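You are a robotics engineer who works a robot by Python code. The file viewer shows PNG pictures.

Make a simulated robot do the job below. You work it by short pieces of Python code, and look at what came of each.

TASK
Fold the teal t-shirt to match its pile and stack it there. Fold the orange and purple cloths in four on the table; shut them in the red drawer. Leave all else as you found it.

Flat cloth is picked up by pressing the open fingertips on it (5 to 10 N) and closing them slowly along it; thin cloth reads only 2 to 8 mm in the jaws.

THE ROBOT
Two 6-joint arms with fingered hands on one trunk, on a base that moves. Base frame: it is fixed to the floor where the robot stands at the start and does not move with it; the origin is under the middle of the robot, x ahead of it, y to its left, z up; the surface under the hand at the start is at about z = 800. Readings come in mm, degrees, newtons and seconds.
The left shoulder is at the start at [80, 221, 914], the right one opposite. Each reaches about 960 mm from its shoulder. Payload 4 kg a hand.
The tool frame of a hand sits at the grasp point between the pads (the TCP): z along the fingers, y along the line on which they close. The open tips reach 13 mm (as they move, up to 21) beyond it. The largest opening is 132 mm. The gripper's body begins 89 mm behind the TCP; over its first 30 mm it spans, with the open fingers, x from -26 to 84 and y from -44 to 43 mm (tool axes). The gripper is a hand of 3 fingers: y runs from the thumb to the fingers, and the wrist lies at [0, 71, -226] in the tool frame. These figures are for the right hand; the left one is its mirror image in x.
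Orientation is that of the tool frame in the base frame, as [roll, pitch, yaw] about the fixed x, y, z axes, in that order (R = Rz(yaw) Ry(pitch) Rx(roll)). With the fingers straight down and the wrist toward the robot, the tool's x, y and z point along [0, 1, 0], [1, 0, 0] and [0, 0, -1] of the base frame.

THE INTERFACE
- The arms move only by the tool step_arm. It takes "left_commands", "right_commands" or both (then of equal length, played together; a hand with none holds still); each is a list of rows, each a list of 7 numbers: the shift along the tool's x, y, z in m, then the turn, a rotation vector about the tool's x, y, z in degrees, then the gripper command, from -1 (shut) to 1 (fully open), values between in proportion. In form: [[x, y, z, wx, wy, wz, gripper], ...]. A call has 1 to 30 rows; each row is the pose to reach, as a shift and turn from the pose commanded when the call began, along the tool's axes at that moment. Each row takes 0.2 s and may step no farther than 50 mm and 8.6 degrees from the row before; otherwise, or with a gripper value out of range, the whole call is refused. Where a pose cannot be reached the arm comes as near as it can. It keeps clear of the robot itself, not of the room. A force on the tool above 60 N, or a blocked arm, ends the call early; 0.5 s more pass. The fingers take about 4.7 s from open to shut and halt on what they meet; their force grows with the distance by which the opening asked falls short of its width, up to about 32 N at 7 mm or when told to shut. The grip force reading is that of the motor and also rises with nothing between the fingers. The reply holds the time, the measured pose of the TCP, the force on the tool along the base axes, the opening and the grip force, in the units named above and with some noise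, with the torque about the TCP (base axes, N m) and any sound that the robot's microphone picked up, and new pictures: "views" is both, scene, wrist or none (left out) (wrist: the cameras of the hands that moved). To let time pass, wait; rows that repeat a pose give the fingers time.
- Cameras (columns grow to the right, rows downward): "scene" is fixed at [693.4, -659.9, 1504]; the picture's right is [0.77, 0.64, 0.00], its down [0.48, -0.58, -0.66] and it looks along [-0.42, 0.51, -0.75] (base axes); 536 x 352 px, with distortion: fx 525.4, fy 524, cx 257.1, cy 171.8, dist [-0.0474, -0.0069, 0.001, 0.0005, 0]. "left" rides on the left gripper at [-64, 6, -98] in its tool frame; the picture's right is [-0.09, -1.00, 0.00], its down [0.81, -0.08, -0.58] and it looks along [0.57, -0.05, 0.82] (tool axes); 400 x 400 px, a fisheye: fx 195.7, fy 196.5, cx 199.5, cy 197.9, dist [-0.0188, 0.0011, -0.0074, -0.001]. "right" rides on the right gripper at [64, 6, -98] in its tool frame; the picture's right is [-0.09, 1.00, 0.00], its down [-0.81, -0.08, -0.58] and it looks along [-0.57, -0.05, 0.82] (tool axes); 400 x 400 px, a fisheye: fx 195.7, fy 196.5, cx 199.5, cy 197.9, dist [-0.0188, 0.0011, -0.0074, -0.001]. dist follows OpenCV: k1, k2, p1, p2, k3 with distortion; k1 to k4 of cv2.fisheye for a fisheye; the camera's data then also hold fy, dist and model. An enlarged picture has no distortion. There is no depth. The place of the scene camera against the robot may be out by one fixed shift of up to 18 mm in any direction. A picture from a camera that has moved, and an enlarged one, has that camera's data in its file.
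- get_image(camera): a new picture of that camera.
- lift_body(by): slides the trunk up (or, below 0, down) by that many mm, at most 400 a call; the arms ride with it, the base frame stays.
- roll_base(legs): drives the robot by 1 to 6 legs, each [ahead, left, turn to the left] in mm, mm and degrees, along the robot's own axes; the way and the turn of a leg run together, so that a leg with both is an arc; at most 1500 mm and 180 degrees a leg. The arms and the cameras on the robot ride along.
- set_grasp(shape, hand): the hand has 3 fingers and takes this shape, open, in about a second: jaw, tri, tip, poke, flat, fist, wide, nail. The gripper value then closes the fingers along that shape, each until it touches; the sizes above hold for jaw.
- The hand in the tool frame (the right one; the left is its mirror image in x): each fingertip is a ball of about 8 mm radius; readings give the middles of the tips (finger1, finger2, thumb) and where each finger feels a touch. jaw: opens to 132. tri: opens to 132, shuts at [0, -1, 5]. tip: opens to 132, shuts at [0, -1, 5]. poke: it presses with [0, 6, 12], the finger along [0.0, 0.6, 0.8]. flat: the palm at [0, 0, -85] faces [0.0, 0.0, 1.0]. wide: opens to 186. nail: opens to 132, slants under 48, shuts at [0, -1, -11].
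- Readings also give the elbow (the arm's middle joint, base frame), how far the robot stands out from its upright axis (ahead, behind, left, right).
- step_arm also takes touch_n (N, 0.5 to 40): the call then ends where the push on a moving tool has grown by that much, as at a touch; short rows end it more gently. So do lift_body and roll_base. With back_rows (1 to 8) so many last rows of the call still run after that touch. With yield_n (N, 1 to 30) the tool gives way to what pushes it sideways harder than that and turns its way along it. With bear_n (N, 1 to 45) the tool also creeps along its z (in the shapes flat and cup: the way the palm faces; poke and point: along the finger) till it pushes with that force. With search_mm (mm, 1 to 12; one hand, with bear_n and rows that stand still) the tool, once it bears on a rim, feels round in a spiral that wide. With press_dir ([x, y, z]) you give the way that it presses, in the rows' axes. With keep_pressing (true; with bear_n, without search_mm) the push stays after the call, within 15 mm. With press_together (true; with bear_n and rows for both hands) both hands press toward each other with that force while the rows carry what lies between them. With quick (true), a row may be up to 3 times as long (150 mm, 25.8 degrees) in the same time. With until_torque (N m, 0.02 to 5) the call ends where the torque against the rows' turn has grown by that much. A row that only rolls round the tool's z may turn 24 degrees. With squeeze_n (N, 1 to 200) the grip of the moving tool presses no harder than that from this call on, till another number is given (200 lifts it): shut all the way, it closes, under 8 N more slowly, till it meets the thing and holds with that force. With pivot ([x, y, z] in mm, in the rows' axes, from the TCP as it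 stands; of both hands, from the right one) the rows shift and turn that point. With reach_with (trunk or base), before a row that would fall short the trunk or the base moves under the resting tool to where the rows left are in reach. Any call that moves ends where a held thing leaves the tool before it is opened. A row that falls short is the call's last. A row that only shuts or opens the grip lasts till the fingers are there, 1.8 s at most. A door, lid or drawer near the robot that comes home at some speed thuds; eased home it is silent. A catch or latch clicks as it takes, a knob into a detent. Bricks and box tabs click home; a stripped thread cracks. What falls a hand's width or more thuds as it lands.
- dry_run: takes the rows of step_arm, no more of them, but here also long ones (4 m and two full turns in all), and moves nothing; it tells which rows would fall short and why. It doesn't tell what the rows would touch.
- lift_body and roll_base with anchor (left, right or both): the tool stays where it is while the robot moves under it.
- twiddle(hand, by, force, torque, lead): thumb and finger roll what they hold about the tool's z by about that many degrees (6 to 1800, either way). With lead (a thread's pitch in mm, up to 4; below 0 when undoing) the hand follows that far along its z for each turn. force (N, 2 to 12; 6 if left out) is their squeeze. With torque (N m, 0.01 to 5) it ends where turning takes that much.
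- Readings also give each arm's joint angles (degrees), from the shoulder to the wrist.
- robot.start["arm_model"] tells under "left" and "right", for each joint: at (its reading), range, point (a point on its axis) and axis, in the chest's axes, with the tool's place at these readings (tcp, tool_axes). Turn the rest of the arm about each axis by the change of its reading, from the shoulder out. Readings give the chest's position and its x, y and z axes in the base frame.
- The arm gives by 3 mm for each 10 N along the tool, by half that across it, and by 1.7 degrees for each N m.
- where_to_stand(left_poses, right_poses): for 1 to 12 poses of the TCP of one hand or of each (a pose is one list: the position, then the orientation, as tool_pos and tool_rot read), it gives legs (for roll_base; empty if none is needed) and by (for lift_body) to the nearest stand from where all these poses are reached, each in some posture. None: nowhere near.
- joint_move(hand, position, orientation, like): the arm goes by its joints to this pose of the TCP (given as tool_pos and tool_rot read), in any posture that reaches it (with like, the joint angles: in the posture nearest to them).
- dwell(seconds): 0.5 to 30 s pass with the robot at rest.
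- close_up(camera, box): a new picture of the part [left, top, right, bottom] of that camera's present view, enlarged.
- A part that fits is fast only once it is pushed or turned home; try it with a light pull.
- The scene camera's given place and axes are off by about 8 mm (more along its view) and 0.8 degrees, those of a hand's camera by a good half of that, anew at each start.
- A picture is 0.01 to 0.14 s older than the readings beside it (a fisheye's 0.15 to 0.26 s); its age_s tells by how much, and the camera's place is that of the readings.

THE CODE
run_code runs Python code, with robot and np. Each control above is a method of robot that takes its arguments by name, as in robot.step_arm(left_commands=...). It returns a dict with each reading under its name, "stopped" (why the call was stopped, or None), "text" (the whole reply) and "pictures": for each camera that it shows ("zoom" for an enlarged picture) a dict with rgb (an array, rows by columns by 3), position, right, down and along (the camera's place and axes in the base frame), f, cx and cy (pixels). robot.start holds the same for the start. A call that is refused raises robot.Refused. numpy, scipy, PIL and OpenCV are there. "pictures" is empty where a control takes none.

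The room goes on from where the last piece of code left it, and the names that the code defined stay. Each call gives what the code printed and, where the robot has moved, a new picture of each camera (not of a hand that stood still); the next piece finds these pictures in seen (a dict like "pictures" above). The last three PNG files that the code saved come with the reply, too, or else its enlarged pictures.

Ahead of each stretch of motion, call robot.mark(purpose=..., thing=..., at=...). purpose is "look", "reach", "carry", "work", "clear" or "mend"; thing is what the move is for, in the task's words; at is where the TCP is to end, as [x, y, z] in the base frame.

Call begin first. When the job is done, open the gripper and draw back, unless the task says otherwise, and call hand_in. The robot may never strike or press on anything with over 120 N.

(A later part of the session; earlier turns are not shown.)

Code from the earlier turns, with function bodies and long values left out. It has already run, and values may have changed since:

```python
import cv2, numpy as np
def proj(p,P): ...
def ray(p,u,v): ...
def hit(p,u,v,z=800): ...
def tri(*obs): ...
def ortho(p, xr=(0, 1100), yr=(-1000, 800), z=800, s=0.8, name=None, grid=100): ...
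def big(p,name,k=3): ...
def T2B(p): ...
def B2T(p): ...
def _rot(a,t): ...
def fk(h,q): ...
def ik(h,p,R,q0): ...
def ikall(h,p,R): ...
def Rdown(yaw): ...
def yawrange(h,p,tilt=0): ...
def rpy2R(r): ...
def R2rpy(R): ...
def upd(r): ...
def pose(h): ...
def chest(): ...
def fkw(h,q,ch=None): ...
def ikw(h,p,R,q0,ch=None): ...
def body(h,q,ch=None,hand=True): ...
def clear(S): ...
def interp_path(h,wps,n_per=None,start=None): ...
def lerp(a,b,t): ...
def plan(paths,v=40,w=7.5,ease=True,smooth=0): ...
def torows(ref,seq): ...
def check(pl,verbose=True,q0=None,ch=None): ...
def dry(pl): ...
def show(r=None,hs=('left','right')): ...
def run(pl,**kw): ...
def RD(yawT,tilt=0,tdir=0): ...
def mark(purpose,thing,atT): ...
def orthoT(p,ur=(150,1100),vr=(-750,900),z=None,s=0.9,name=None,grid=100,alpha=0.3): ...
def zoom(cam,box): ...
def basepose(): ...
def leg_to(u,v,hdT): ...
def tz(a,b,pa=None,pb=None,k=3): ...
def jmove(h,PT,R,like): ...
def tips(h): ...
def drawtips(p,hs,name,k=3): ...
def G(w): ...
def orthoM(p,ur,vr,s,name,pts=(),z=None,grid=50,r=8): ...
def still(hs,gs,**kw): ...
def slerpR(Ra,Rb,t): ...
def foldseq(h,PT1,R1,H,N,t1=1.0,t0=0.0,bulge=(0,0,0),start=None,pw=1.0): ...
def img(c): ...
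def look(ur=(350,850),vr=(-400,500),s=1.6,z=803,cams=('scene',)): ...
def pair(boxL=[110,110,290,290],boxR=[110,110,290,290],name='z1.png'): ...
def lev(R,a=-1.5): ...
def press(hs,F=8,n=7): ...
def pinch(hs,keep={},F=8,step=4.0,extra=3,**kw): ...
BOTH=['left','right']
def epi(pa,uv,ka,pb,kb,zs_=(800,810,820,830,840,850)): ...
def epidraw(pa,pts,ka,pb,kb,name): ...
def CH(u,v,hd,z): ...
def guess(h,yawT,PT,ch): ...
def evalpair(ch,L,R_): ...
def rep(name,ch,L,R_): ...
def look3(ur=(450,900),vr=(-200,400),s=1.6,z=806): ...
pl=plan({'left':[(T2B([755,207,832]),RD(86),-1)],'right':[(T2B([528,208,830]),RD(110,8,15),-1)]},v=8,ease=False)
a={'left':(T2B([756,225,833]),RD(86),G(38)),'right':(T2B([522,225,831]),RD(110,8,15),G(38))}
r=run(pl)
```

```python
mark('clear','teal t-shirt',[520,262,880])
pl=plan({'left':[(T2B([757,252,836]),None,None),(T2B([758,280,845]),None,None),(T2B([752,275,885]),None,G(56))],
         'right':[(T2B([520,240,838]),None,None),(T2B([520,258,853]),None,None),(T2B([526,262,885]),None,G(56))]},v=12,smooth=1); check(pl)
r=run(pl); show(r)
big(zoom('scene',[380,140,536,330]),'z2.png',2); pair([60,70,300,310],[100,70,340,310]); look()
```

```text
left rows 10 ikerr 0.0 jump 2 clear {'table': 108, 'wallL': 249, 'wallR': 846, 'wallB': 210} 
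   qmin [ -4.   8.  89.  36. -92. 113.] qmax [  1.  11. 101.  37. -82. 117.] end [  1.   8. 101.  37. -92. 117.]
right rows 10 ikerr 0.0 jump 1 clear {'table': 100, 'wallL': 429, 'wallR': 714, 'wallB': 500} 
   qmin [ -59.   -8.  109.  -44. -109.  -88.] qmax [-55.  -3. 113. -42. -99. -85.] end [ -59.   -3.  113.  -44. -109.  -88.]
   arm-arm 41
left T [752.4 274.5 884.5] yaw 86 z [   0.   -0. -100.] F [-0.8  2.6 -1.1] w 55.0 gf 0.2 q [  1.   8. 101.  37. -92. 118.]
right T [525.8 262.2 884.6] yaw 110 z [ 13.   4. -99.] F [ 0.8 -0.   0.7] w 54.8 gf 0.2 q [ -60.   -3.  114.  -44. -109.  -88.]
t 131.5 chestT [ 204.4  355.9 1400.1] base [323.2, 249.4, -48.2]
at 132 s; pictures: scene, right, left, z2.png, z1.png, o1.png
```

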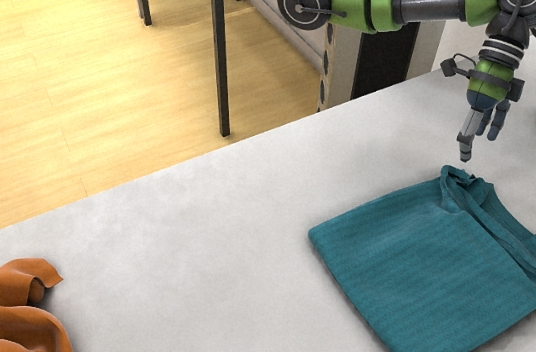

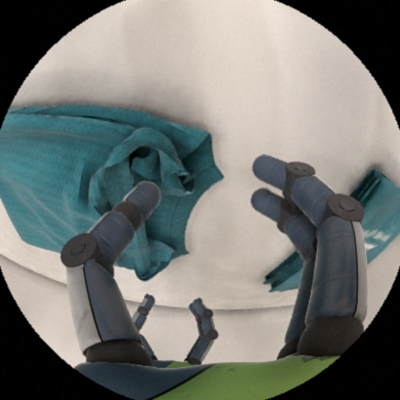

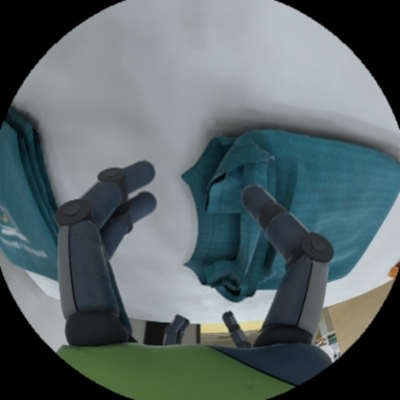

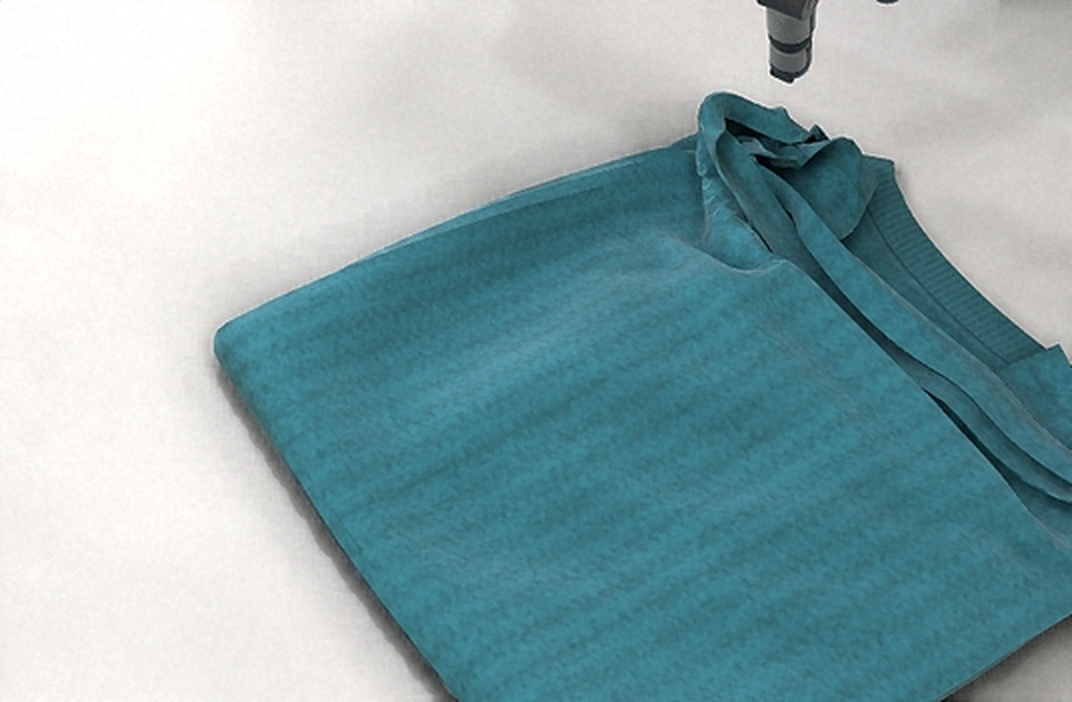

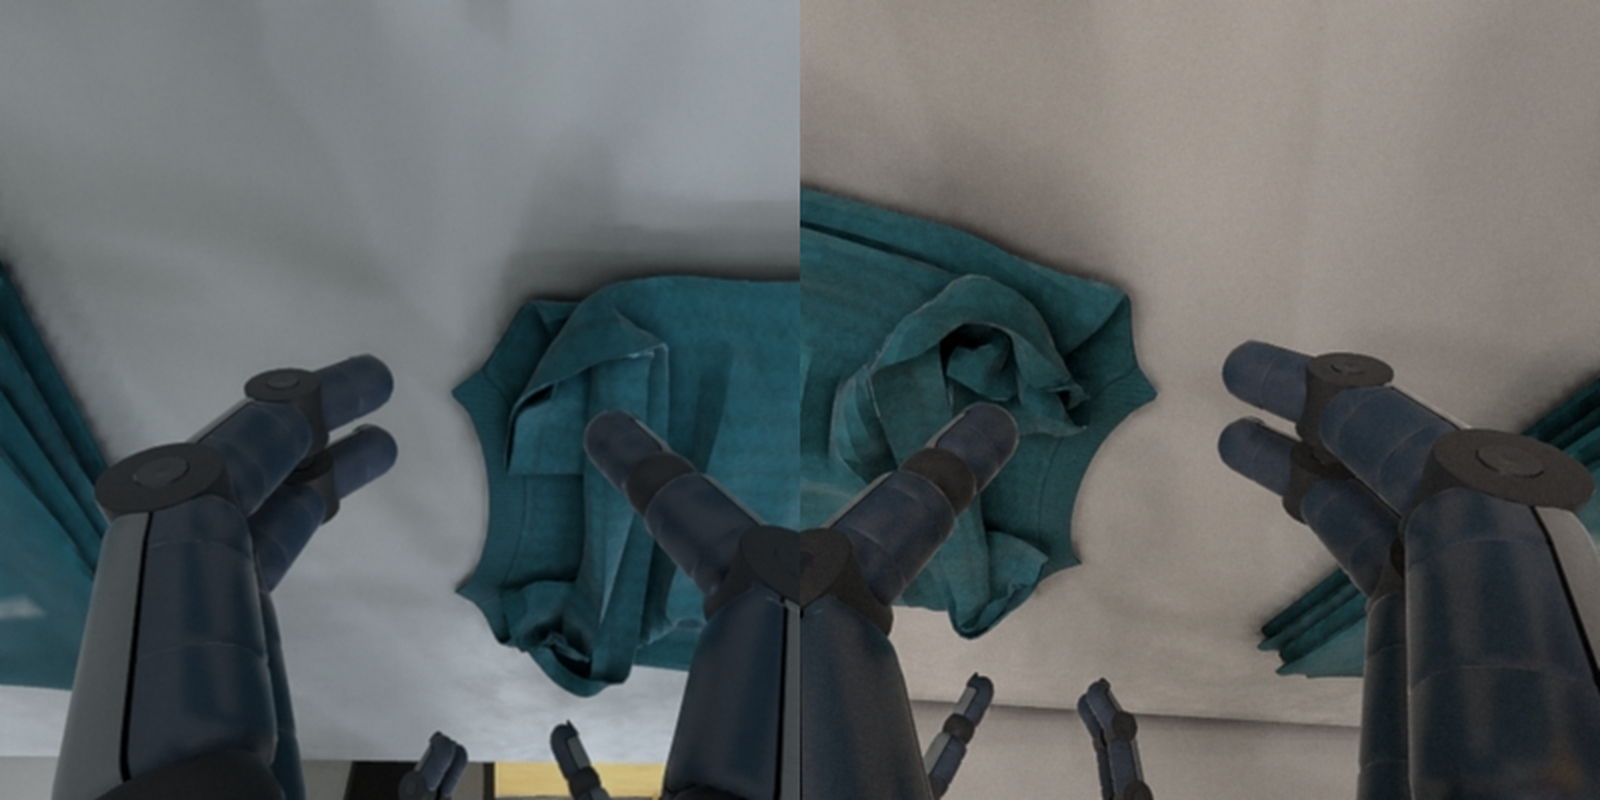

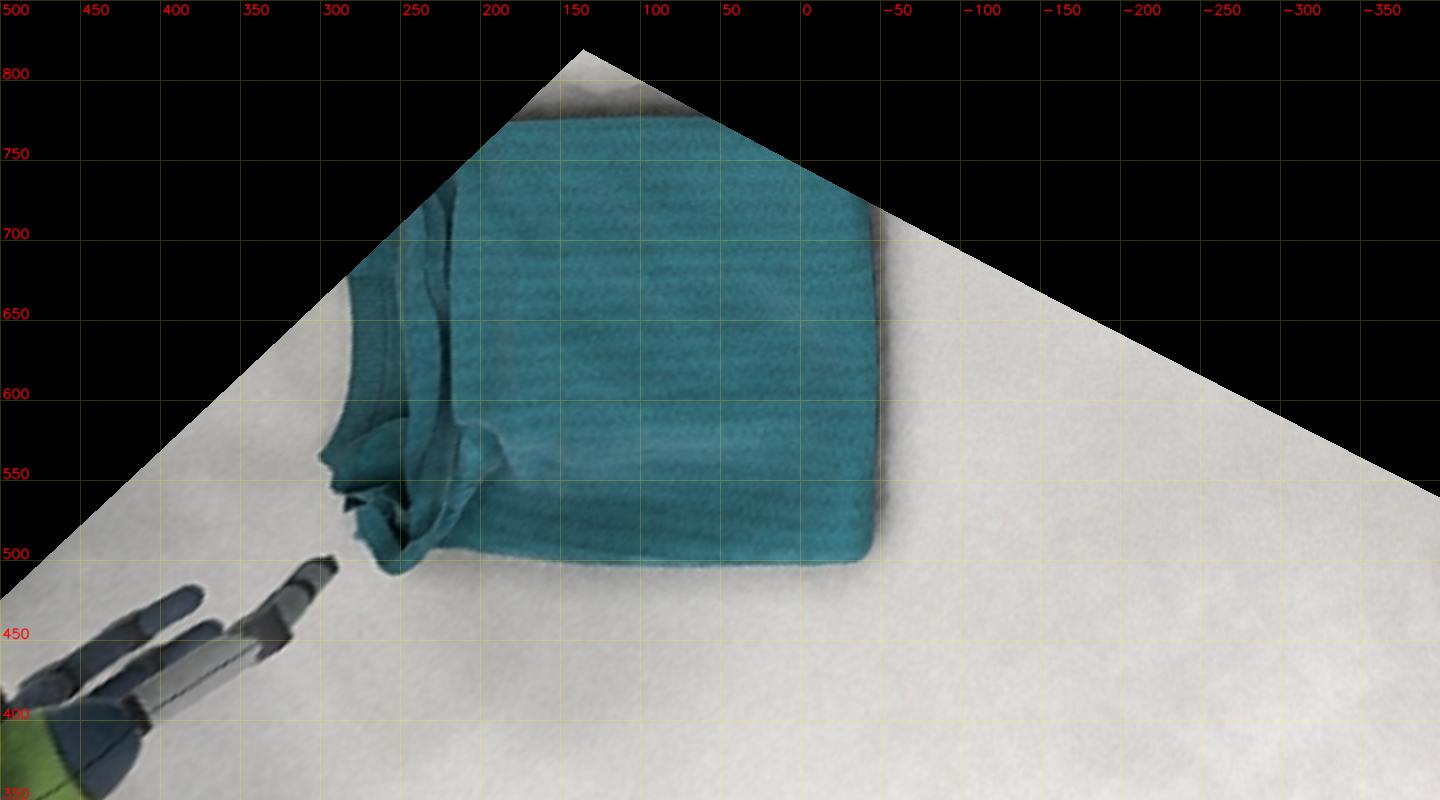

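```python
zs=zoom('scene',[425,155,536,290]); big(zs,'z1.png',3)
zl=zoom('left',[175,120,325,310]); big(zl,'z2.png',3)
zr=zoom('right',[80,110,240,290]); big(zr,'z3.png',3)
```

```text
at 132 s; pictures: z1.png, z2.png, z3.png
```

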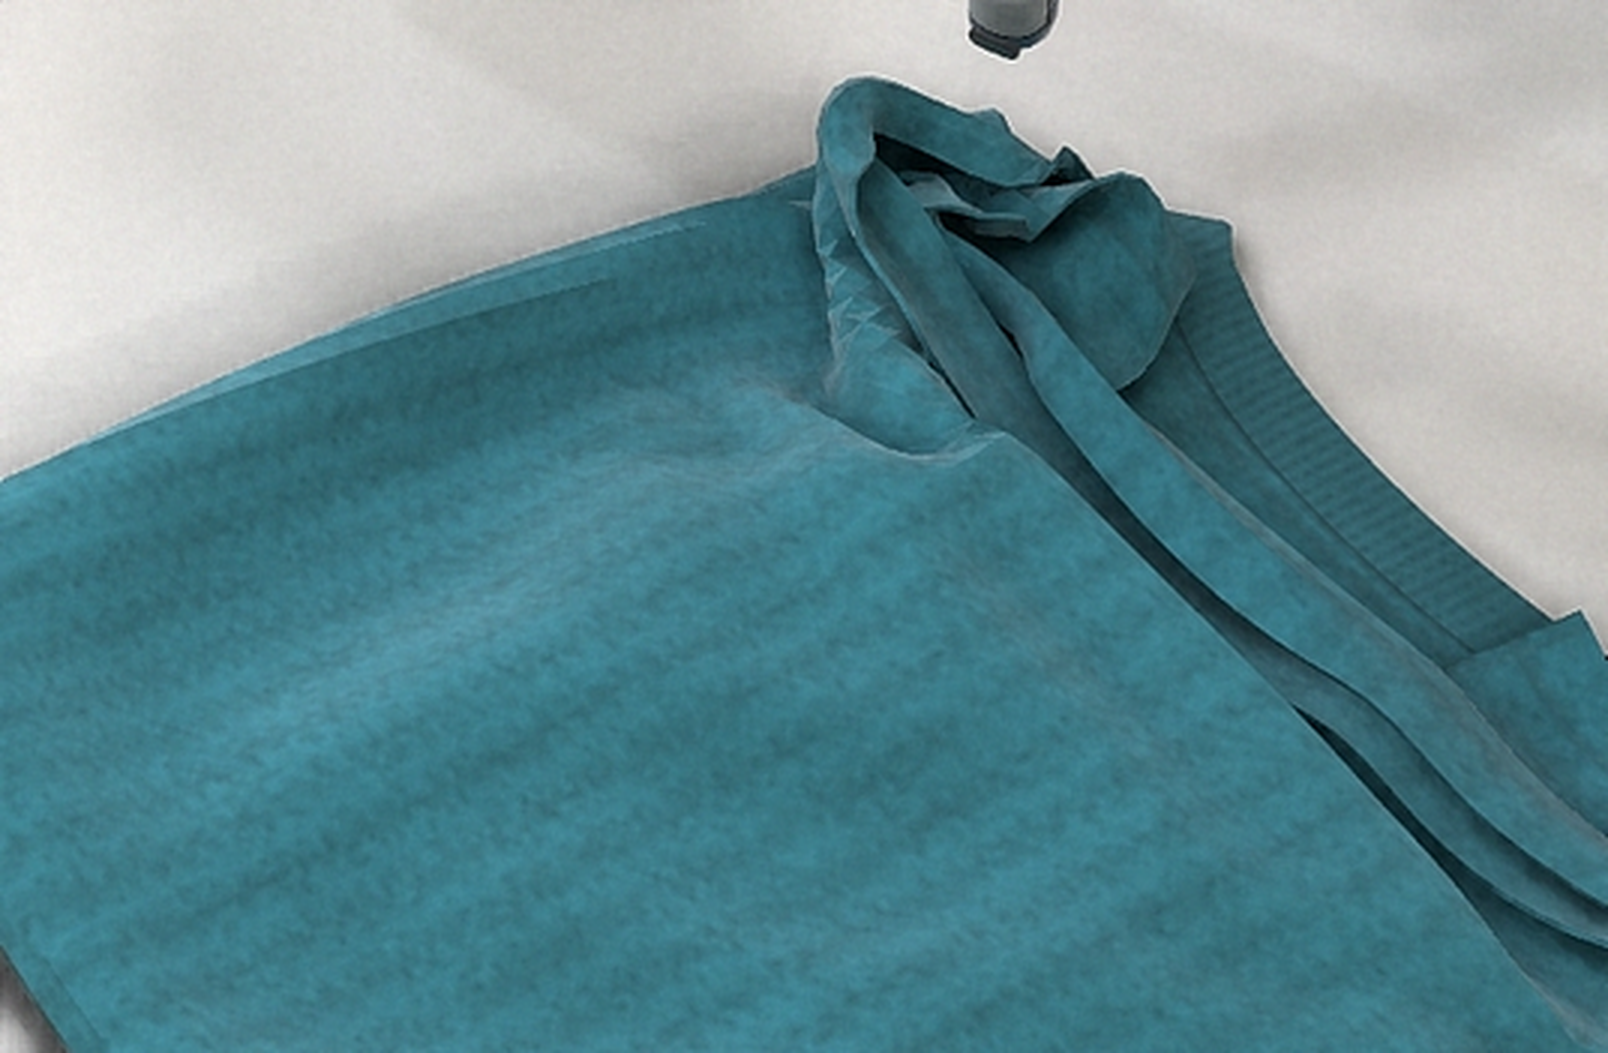

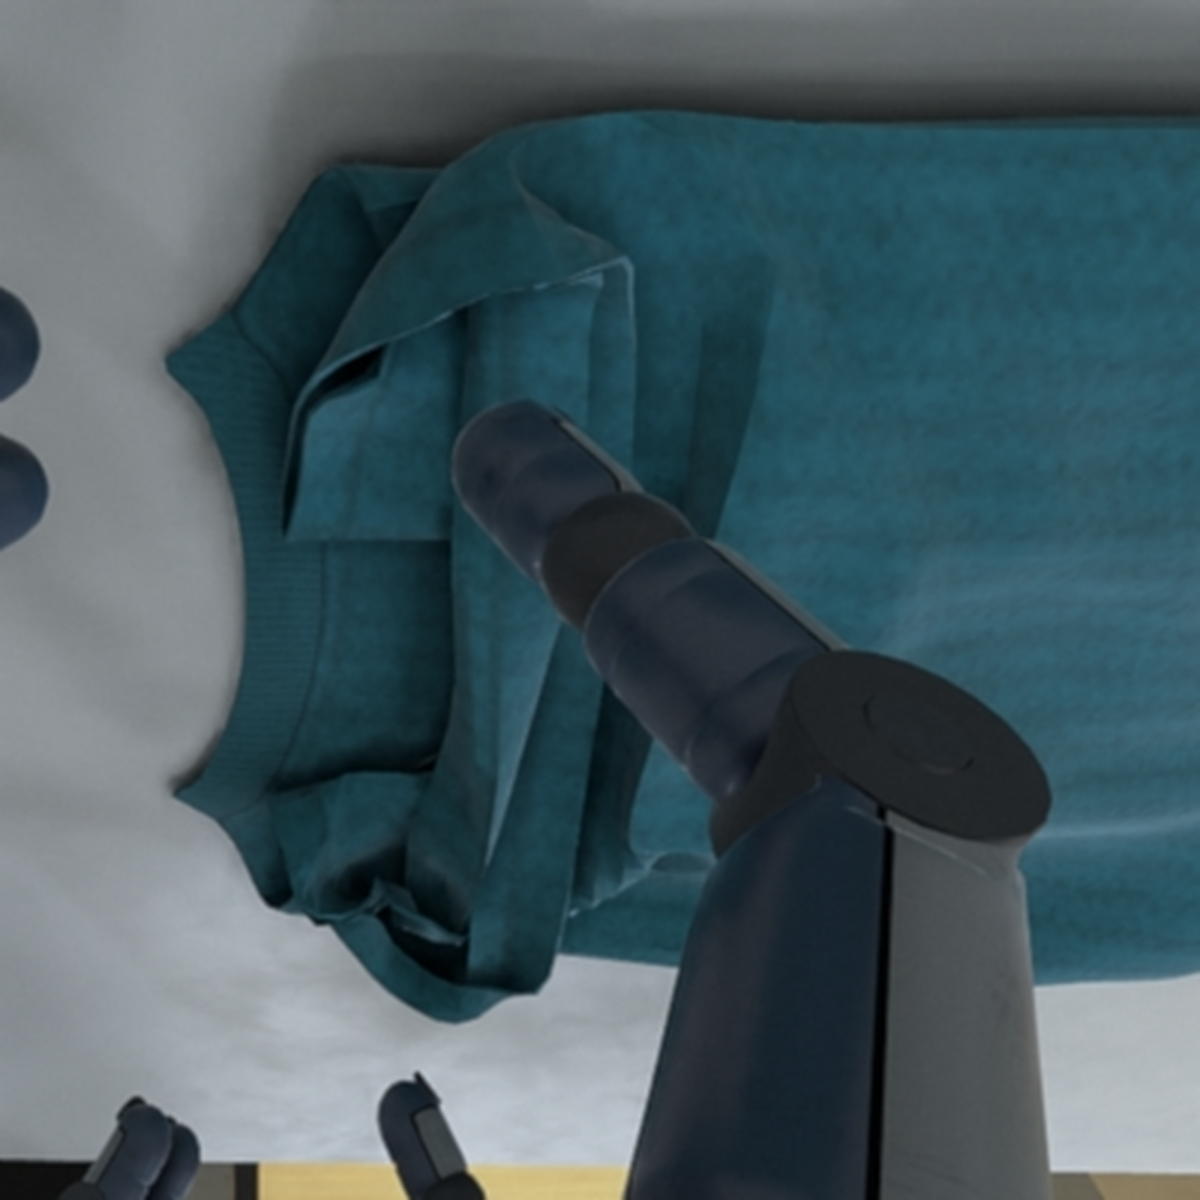

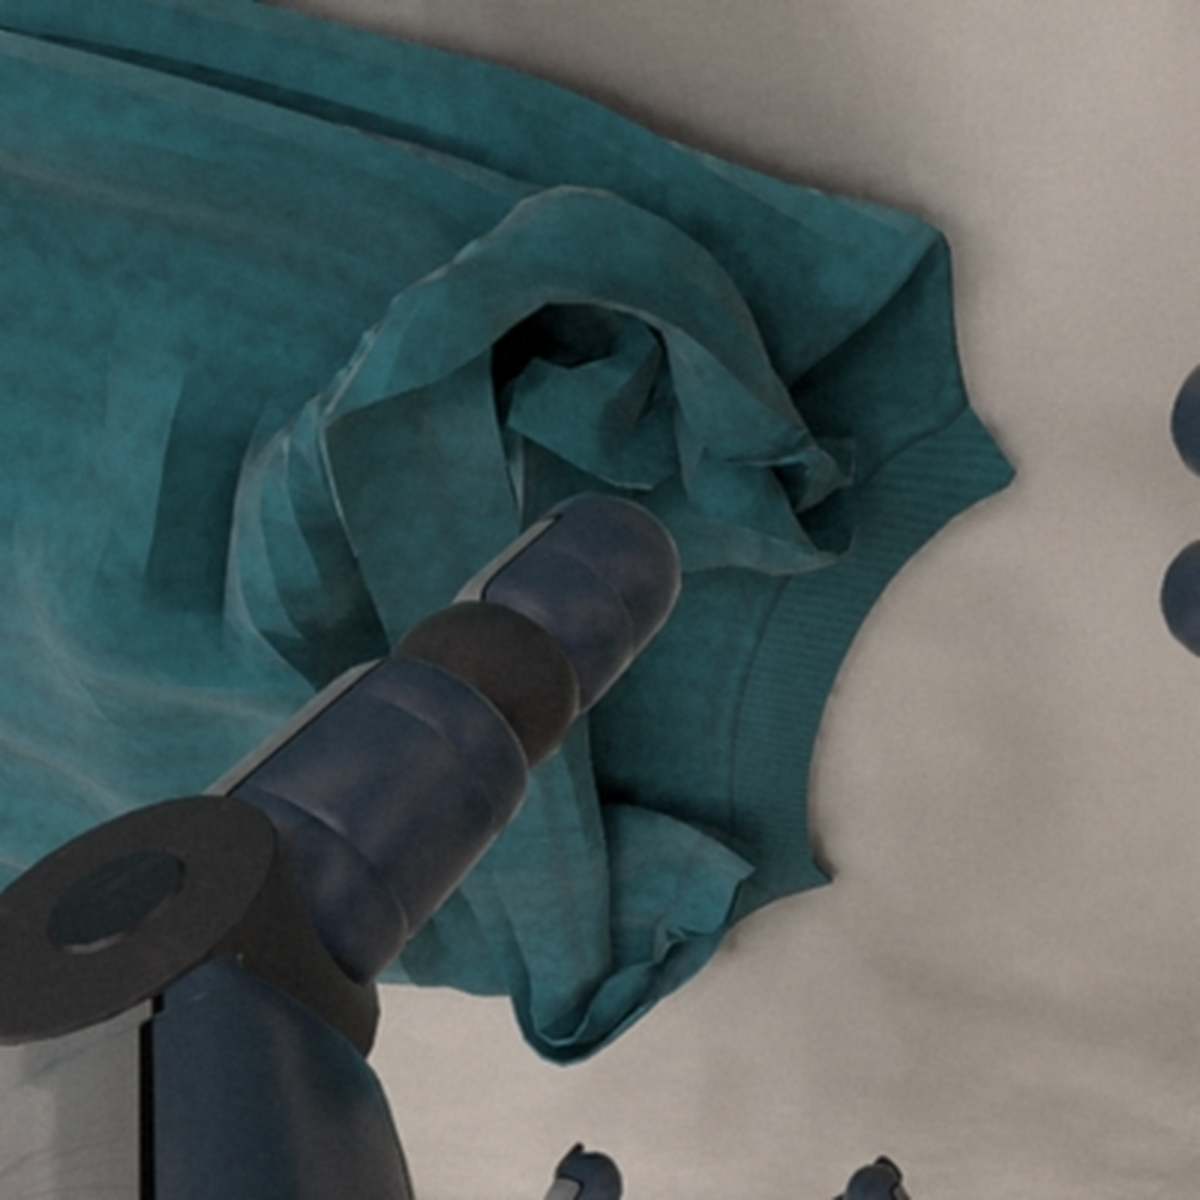

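```python
for n,a,b in [('near top',(540,993),(330,420)),('far top',(630,262),(540,1050)),('near shoulder',(272,906),(945,232)),('near collar tip',(176,794),(1015,472)),('far collar tip',(168,357),(830,880)),('far flap tip',(287,540),(752,868)),('near cup',(455,1022),(570,190))]:
    print(n,*tz(a,b,zl,zr))
print('far shoulder',B2T(hit(zl,335/3,168/3,805)),B2T(hit(zl,235/3,310/3,803)),'near',B2T(hit(zr,945/3,232/3,805)),B2T(hit(zr,968/3,405/3,803)))
for n,a in [('far lip base',(660,400)),('far edge',(700,115)),('far edge',(1100,122))]: print(n,[B2T(hit(zl,a[0]/3,a[1]/3,z)) for z in(815,825)])
for n,a in [('near lip base',(235,480)),('near lip base',(400,300)),('near hem side',(400,140))]: print(n,[B2T(hit(zr,a[0]/3,a[1]/3,z)) for z in(815,825)])
```

```text
near top [545.9 189.2 855.1] [0.5 0.5]
far top [761.6 219.8 849.6] [2. 2.]
near shoulder [516.7 266.4 814.4] [2.7 2.7]
near collar tip [564.6 297.1 805.7] [1.9 1.9]
far collar tip [720.4 294.1 807.6] [1.3 1.3]
far flap tip [687.1 267.2 827.8] [0.8 0.8]
near cup [511.  212.1 846.4] [4.9 4.9]
far shoulder [760.8 259.5 805. ] [729.6 278.4 803. ] near [520.6 271.1 805. ] [553.7 285.9 803. ]
far lip base [array([716.5, 188. , 815. ]), array([722.4, 193.3, 825. ])]
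far edge [array([774.6, 197. , 815. ]), array([777.1, 201.7, 825. ])]
far edge [array([775. , 126.2, 815. ]), array([777.4, 135.1, 825. ])]
near lip base [array([597.6, 152. , 815. ]), array([588.3, 157.6, 825. ])]
near lip base [array([550.5, 184.6, 815. ]), array([544.2, 188.2, 825. ])]
near hem side [array([523.3, 186.1, 815. ]), array([518.7, 189.6, 825. ])]
at 132 s; pictures: none, as the robot has not moved
```

```python
def at_fingers(F,R,w,z):  # TCP (table frame) with the fingers' midpoint at F
    y=B2T(R[:,1]); zz=B2T(R[:,2]); P=np.array([F[0],F[1],0.])-y*(w/2+8)-zz*5; P[2]=z; return P
def RDr(yaw,roll,tip=0):  # roll: fingers lean toward yaw-90 ; tip>0: fingers lower than thumb
    return lev(RD(yaw,roll,yaw-90),tip)
RL,RR=RDr(80,0,2),RDr(108,8,2)
FL,FR=(746,275),(537,284)
wl,wr=84,102
pl=plan({'left':[(T2B(at_fingers(FL,RL,wl,880)),RL,G(wl)),(T2B(at_fingers(FL,RL,wl,835)),RL,G(wl))],'right':[(T2B(at_fingers(FR,RR,wr,885)),RR,G(wr)),(T2B(at_fingers(FR,RR,wr,835)),RR,G(wr))]},v=7,w=3)
for h,w in(('left',wl),('right',wr)):
    n=len(pl[h]); pl[h]=[(p,R,G(min(w,56+6*(i+1)))) for i,(p,R,g) in enumerate(pl[h])]
check(pl); print(len(pl['left']),[B2T(a[0]) for a in pl['right']])
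```

```text
left rows 16 ikerr 0.0 jump 1 clear {'table': 109, 'wallL': 249, 'wallR': 845, 'wallB': 216} 
   qmin [ -5.   8.  91.  37. -92. 111.] qmax [  0.  10. 100.  39. -85. 117.] end [ -5.   9.  91.  39. -85. 111.]
right rows 16 ikerr 0.0 jump 1 clear {'table': 101, 'wallL': 431, 'wallR': 729, 'wallB': 473} 
   qmin [ -59.   -3.  104.  -44. -108.  -91.] qmax [-53.  -2. 113. -43. -99. -85.] end [-53.  -3. 104. -43. -99. -85.]
   arm-arm 20
16 [array([527.6, 260.1, 884.6]), array([531.4, 255.5, 884.7]), array([535.2, 250.9, 884.7]), array([539. , 246.3, 884.8]), array([542.8, 241.7, 884.8]), array([546.5, 237.1, 884.9]), array([550.3, 232.5, 884.9]), array([554.1, 227.9, 885. ]), array([554.2, 227.8, 878.3]), array([554.2, 227.8, 871.5]), array([554.2, 227.8, 864.7]), array([554.2, 227.8, 857.9]), array([554.2, 227.8, 851. ]), array([554.2, 227.8, 844.2]), array([554.2, 227.8, 837.4]), array([554.2, 227.8, 835. ])]
at 132 s; pictures: none, as the robot has not moved
```

```python
def dryok(pl):
    a={}
    for h,seq in pl.items():
        idx=np.unique(np.linspace(0,len(seq)-1,min(30,len(seq))).round().astype(int))
        a[h+'_commands']=[[float(x) for x in r] for r in torows(pose(h),[seq[i] for i in idx])]
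    t=robot.dry_run(**a)['text']; ok='every row is in reach' in t
    if not ok: print(t)
    return ok
for h,F,R,w in(('left',FL,RL,wl),('right',FR,RR,wr)):
    pl[h]=pl[h][1::2]
    n=len(pl[h]); pl[h]=[(p,R_,G(min(w,56+7*(i+1)))) for i,(p,R_,g) in enumerate(pl[h])]
    pl[h]=pl[h][:4]+[(pl[h][3][0],pl[h][3][1],G(min(w,95)))]+pl[h][4:]
    pl[h]=[(p,R_,G(w) if i>=5 else g) for i,(p,R_,g) in enumerate(pl[h])]
mark('reach','teal t-shirt',[554,228,835])
if dryok(pl):
    r=run(pl); show(r)
    big(zoom('scene',[425,155,536,290]),'z2.png',2); pair([70,70,330,330],[70,70,330,330])
```

```text
left T [736.8 226.1 834.7] yaw 80 z [  -2.   -4. -100.] F [-1.7  2.8 -0.6] w 84.3 gf 0.1 q [ -4.   9.  91.  40. -85. 112.]
right T [553.8 227.8 835. ] yaw 108 z [ 14.   1. -99.] F [ 0.4 -0.   1. ] w 104.3 gf 0.1 q [ -54.   -3.  105.  -44. -100.  -86.]
t 134.4 chestT [ 204.4  355.7 1400.1] base [323.2, 249.4, -48.2]
at 137 s; pictures: scene, right, left, z2.png, z1.png
```

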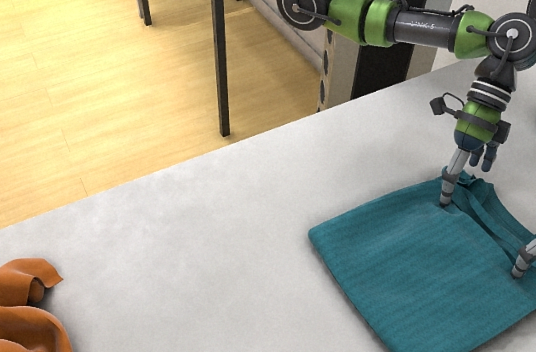

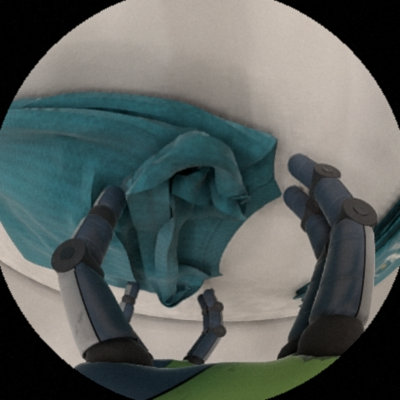

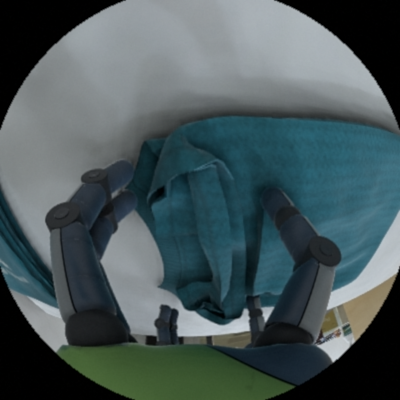

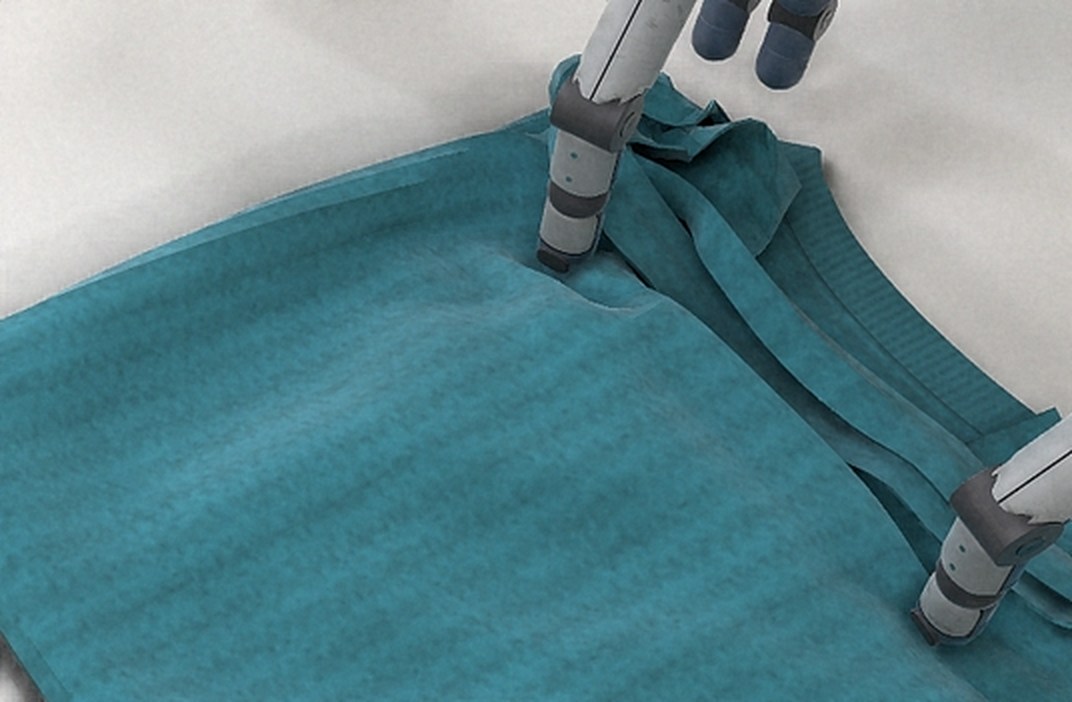

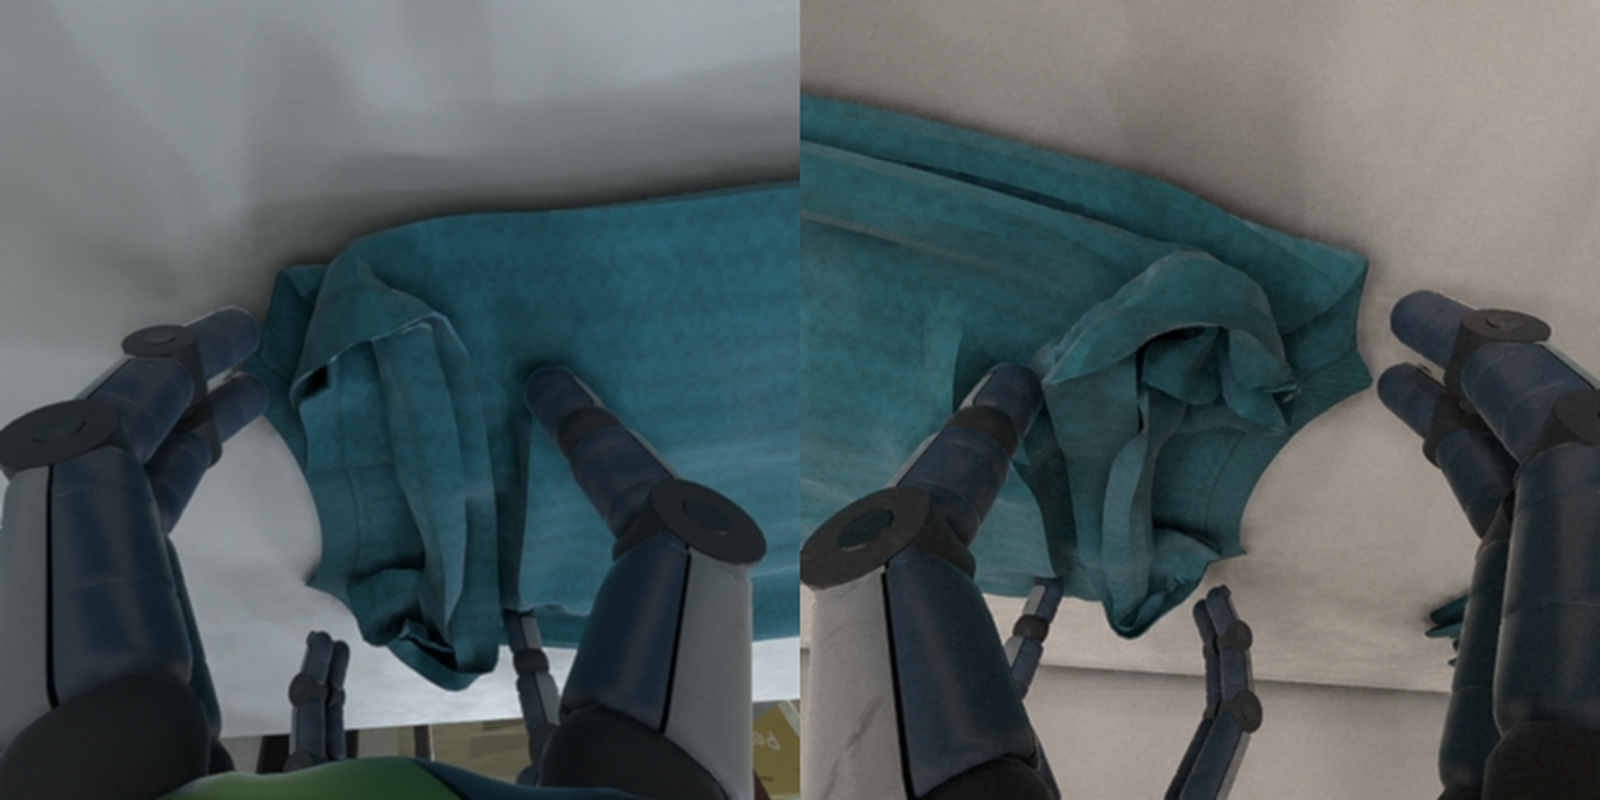

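```python
mark('work','teal t-shirt',at_fingers(FR,RR,46,838))
N=11; pl={}
for h,F,R,w in(('left',FL,RL,wl),('right',FR,RR,wr)):
    pl[h]=[(T2B(at_fingers(F,R,w+(46-w)*t,835+3*min(1,3*t))),R,G(w+(46-w)*t)) for t in np.linspace(0,1,N+1)[1:]]
    pl[h].append(pl[h][-1])
r=run(pl); show(r)
big(zoom('scene',[425,155,536,290]),'z2.png',2); pair([70,70,330,330],[70,70,330,330]); look()
```

```text
left T [741.  244.5 838.2] yaw 80 z [  -0.   -3. -100.] F [-1.6  2.3 -0.7] w 44.7 gf 0.2 q [ -2.   8.  93.  40. -87. 110.]
right T [546.2 254.  837.9] yaw 107 z [ 15.   1. -99.] F [ 0.7 -0.1  0.8] w 44.9 gf 0.1 q [ -58.   -2.  104.  -44. -103.  -82.]
t 140.1 chestT [ 204.4  355.8 1400.1] base [323.2, 249.4, -48.2]
at 140 s; pictures: scene, right, left, z2.png, z1.png, o1.png
```

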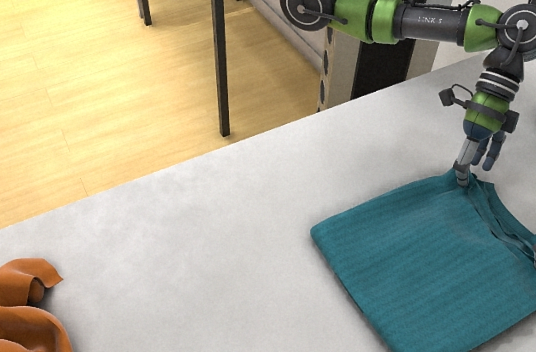

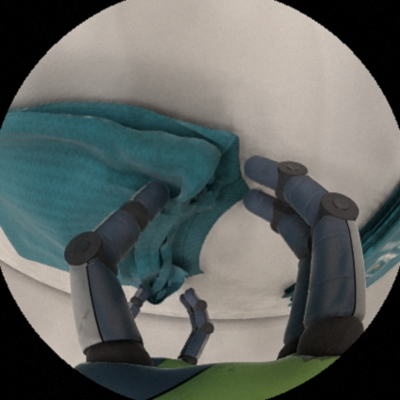

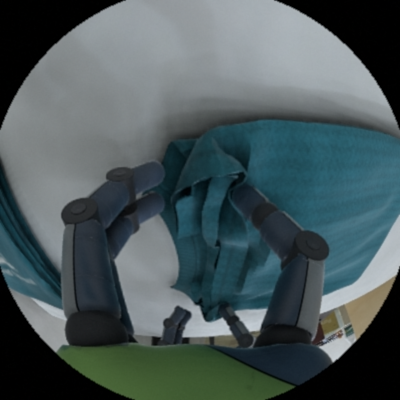

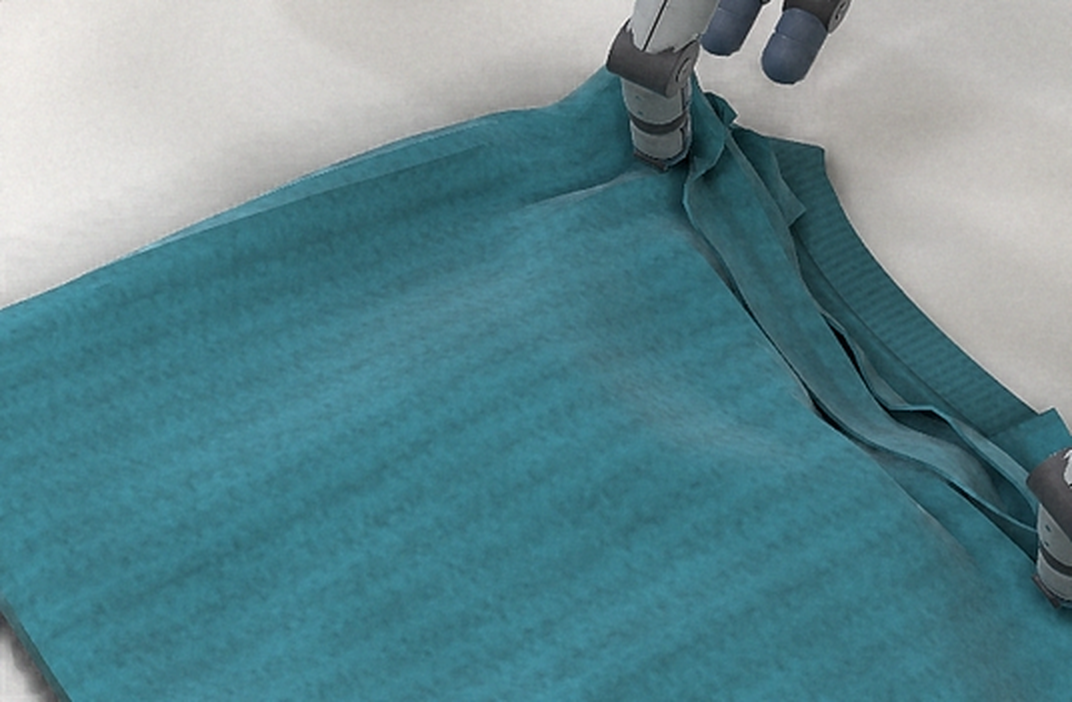

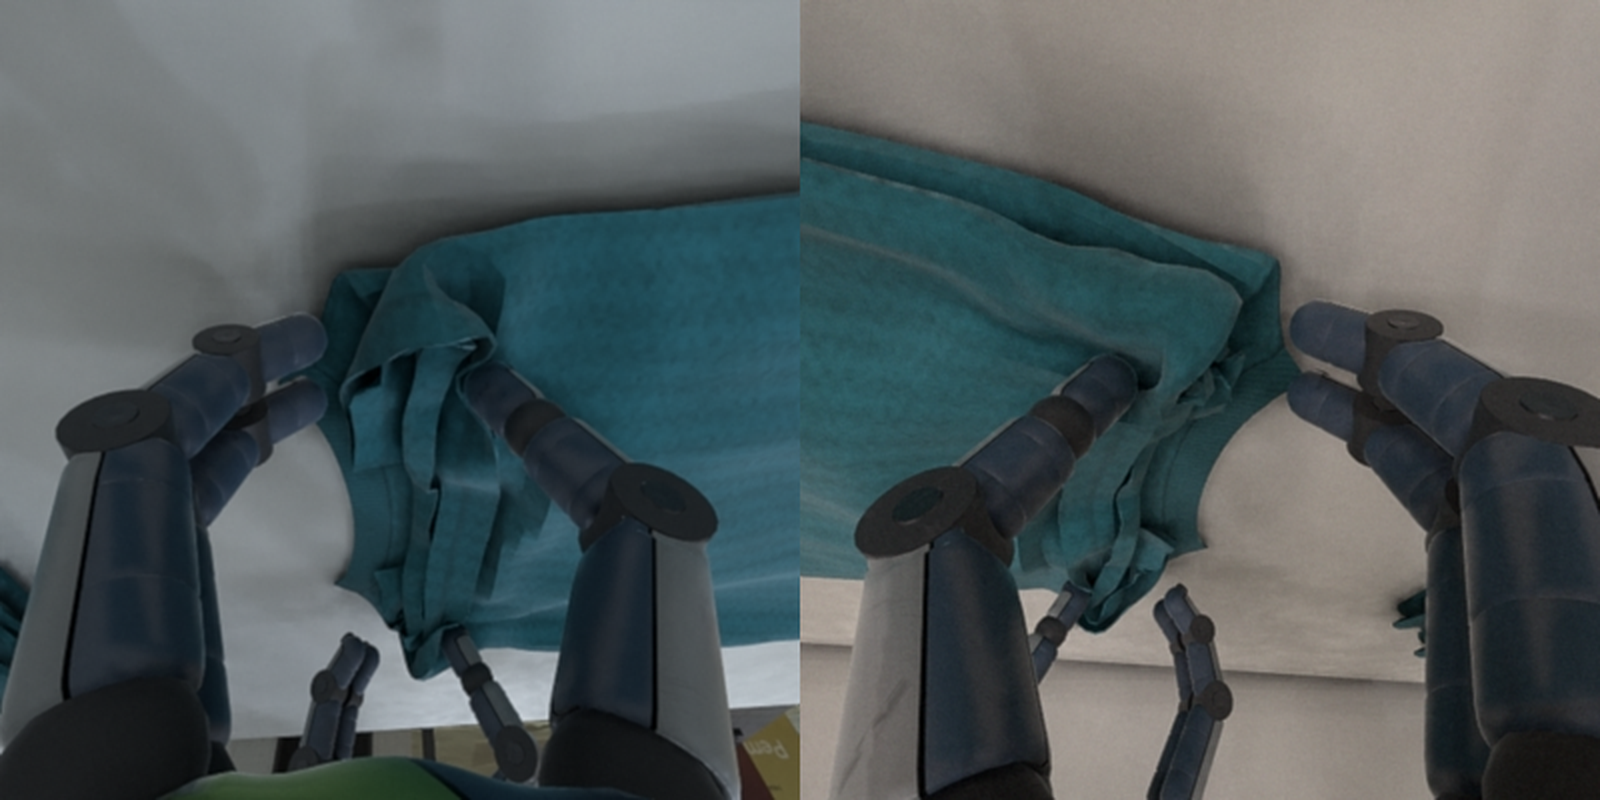

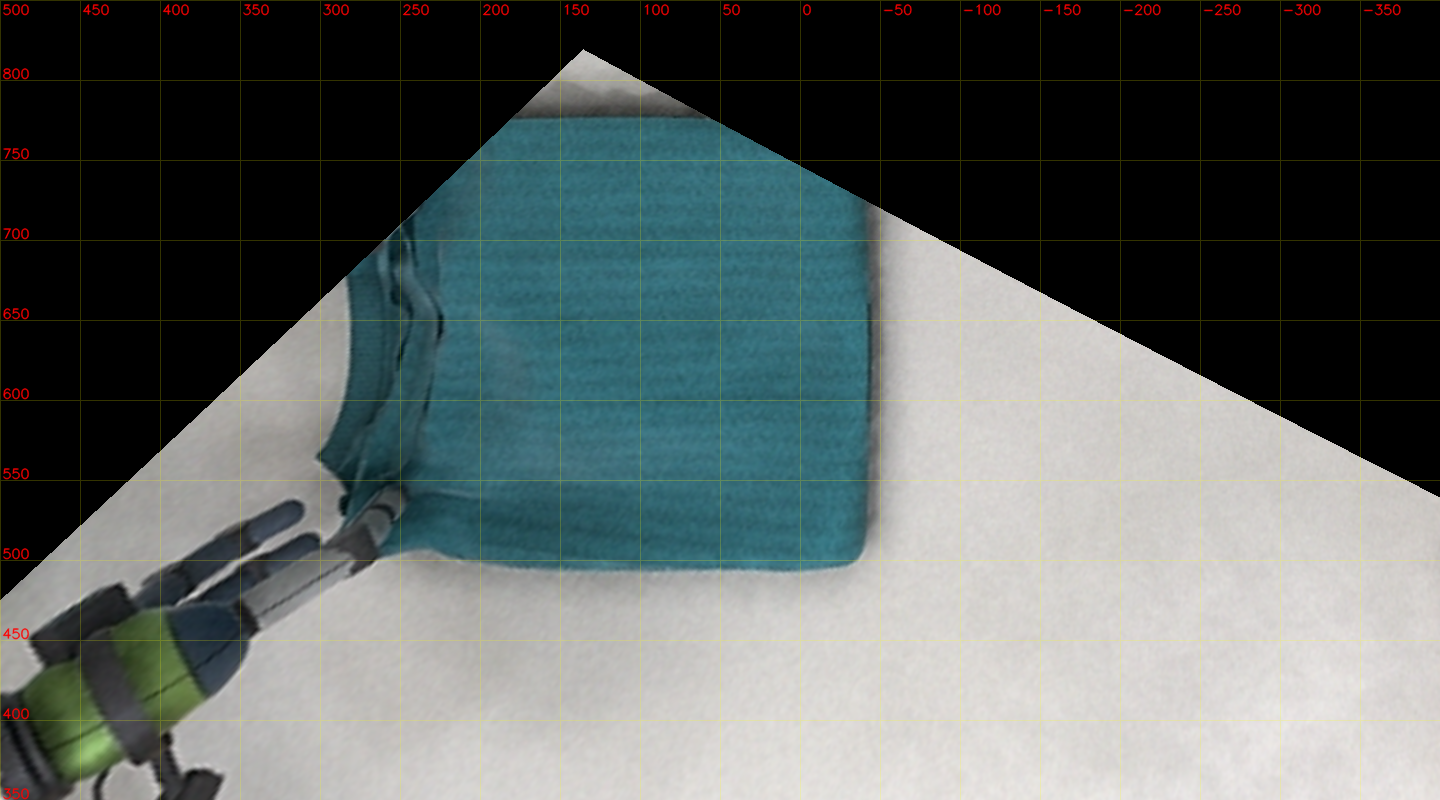

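```python
orthoM(img('left'),(660,820),(170,330),5,'o1.png',B2T(tips('left')),z=803,grid=20)
orthoM(img('right'),(470,630),(170,330),5,'o2.png',B2T(tips('right')),z=803,grid=20)
print(B2T(tips('left')),B2T(tips('right')))
```

```text
[[758.3 272.1 831.3]
 [734.2 276.6 831.8]
 [735.5 213.3 835.2]] [[525.5 280.  830.1]
 [549.4 287.  832.9]
 [556.3 224.  835.4]]
at 140 s; pictures: o1.png, o2.png
```

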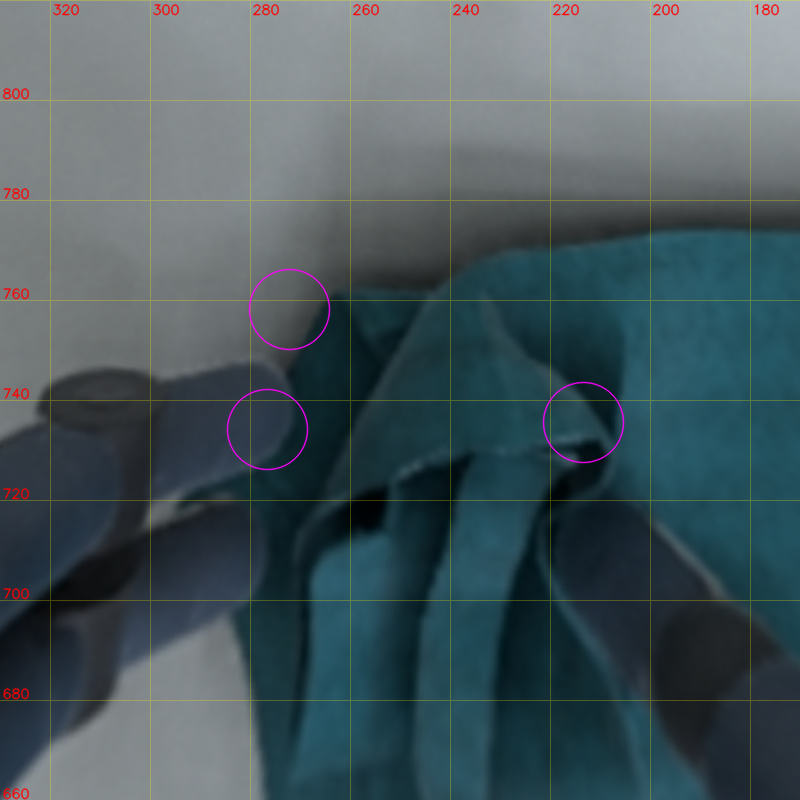

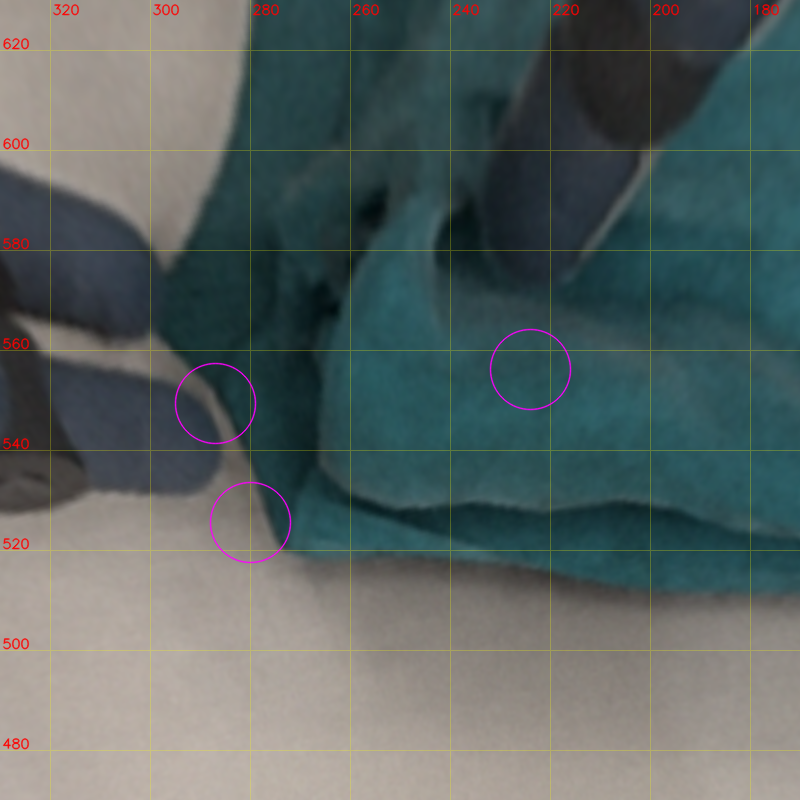

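```python
RL,RR=RDr(77,0,6),RDr(108,6.5,6)
FL,FR=(745,281),(537,289)
pl=plan({'left':[(T2B(at_fingers(FL,RL,46,821)),RL,G(46))],'right':[(T2B(at_fingers(FR,RR,46,822)),RR,G(46))]},v=6,w=2,ease=False); check(pl)
mark('work','teal t-shirt',at_fingers(FR,RR,46,817))
if dryok(pl):
    r=run(pl); show(r)
    r=press(BOTH,F=9,n=6); show(r); print(B2T(tips('left')),B2T(tips('right'))); print([l for l in r['text'].split('\n') if 'touch' in l or 'feel' in l])
    pair([100,100,300,300],[100,100,300,300])
```

```text
left rows 4 ikerr 0.0 jump 2 clear {'table': 95, 'wallL': 249, 'wallR': 867, 'wallB': 226} 
   qmin [ -2.   7.  90.  41. -87. 103.] qmax [  0.   8.  92.  45. -86. 109.] end [  0.   7.  90.  45. -87. 103.]
right rows 4 ikerr 0.0 jump 2 clear {'table': 89, 'wallL': 408, 'wallR': 735, 'wallB': 481} 
   qmin [ -60.   -2.   98.  -47. -104.  -81.] qmax [ -58.   -0.  103.  -45. -103.  -80.] end [ -60.   -0.   98.  -47. -104.  -80.]
   arm-arm -3
left T [738.4 251.3 822.1] yaw 77 z [ -2. -10. -99.] F [-1.6  2.5  0.2] w 45.5 gf 0.1 q [  0.   7.  90.  45. -87. 103.]
right T [546.  259.9 822.8] yaw 108 z [ 14.  -6. -99.] F [-0.  -0.8  1.5] w 45.3 gf 0.1 q [ -60.   -0.   99.  -47. -104.  -80.]
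t 141.3 chestT [ 204.4  356.1 1400.2] base [323.2, 249.4, -48.2]
left T [738.2 250.1 818.3] yaw 77 z [ -2. -11. -99.] F [-2.3  4.2  9.4] w 45.5 gf 0.0 q [  1.   7.  90.  45. -86. 102.]
right T [545.8 260.6 818.5] yaw 108 z [ 13.  -6. -99.] F [-0.9 -0.2  7.3] w 46.4 gf 0.0 q [ -60.    0.   98.  -47. -103.  -80.]
t 143.1 chestT [ 202.5  356.6 1400.3] base [323.2, 249.4, -48.2]
[[757.  276.1 809. ]
 [733.2 282.  809.4]
 [731.  219.2 817.9]] [[525.  286.  809.2]
 [548.9 293.2 811.1]
 [555.9 228.9 817.9]]
['right_touch: [[15.7, 30.6, 13.6], -, -]']
at 143 s; pictures: scene, right, left, z1.png
```

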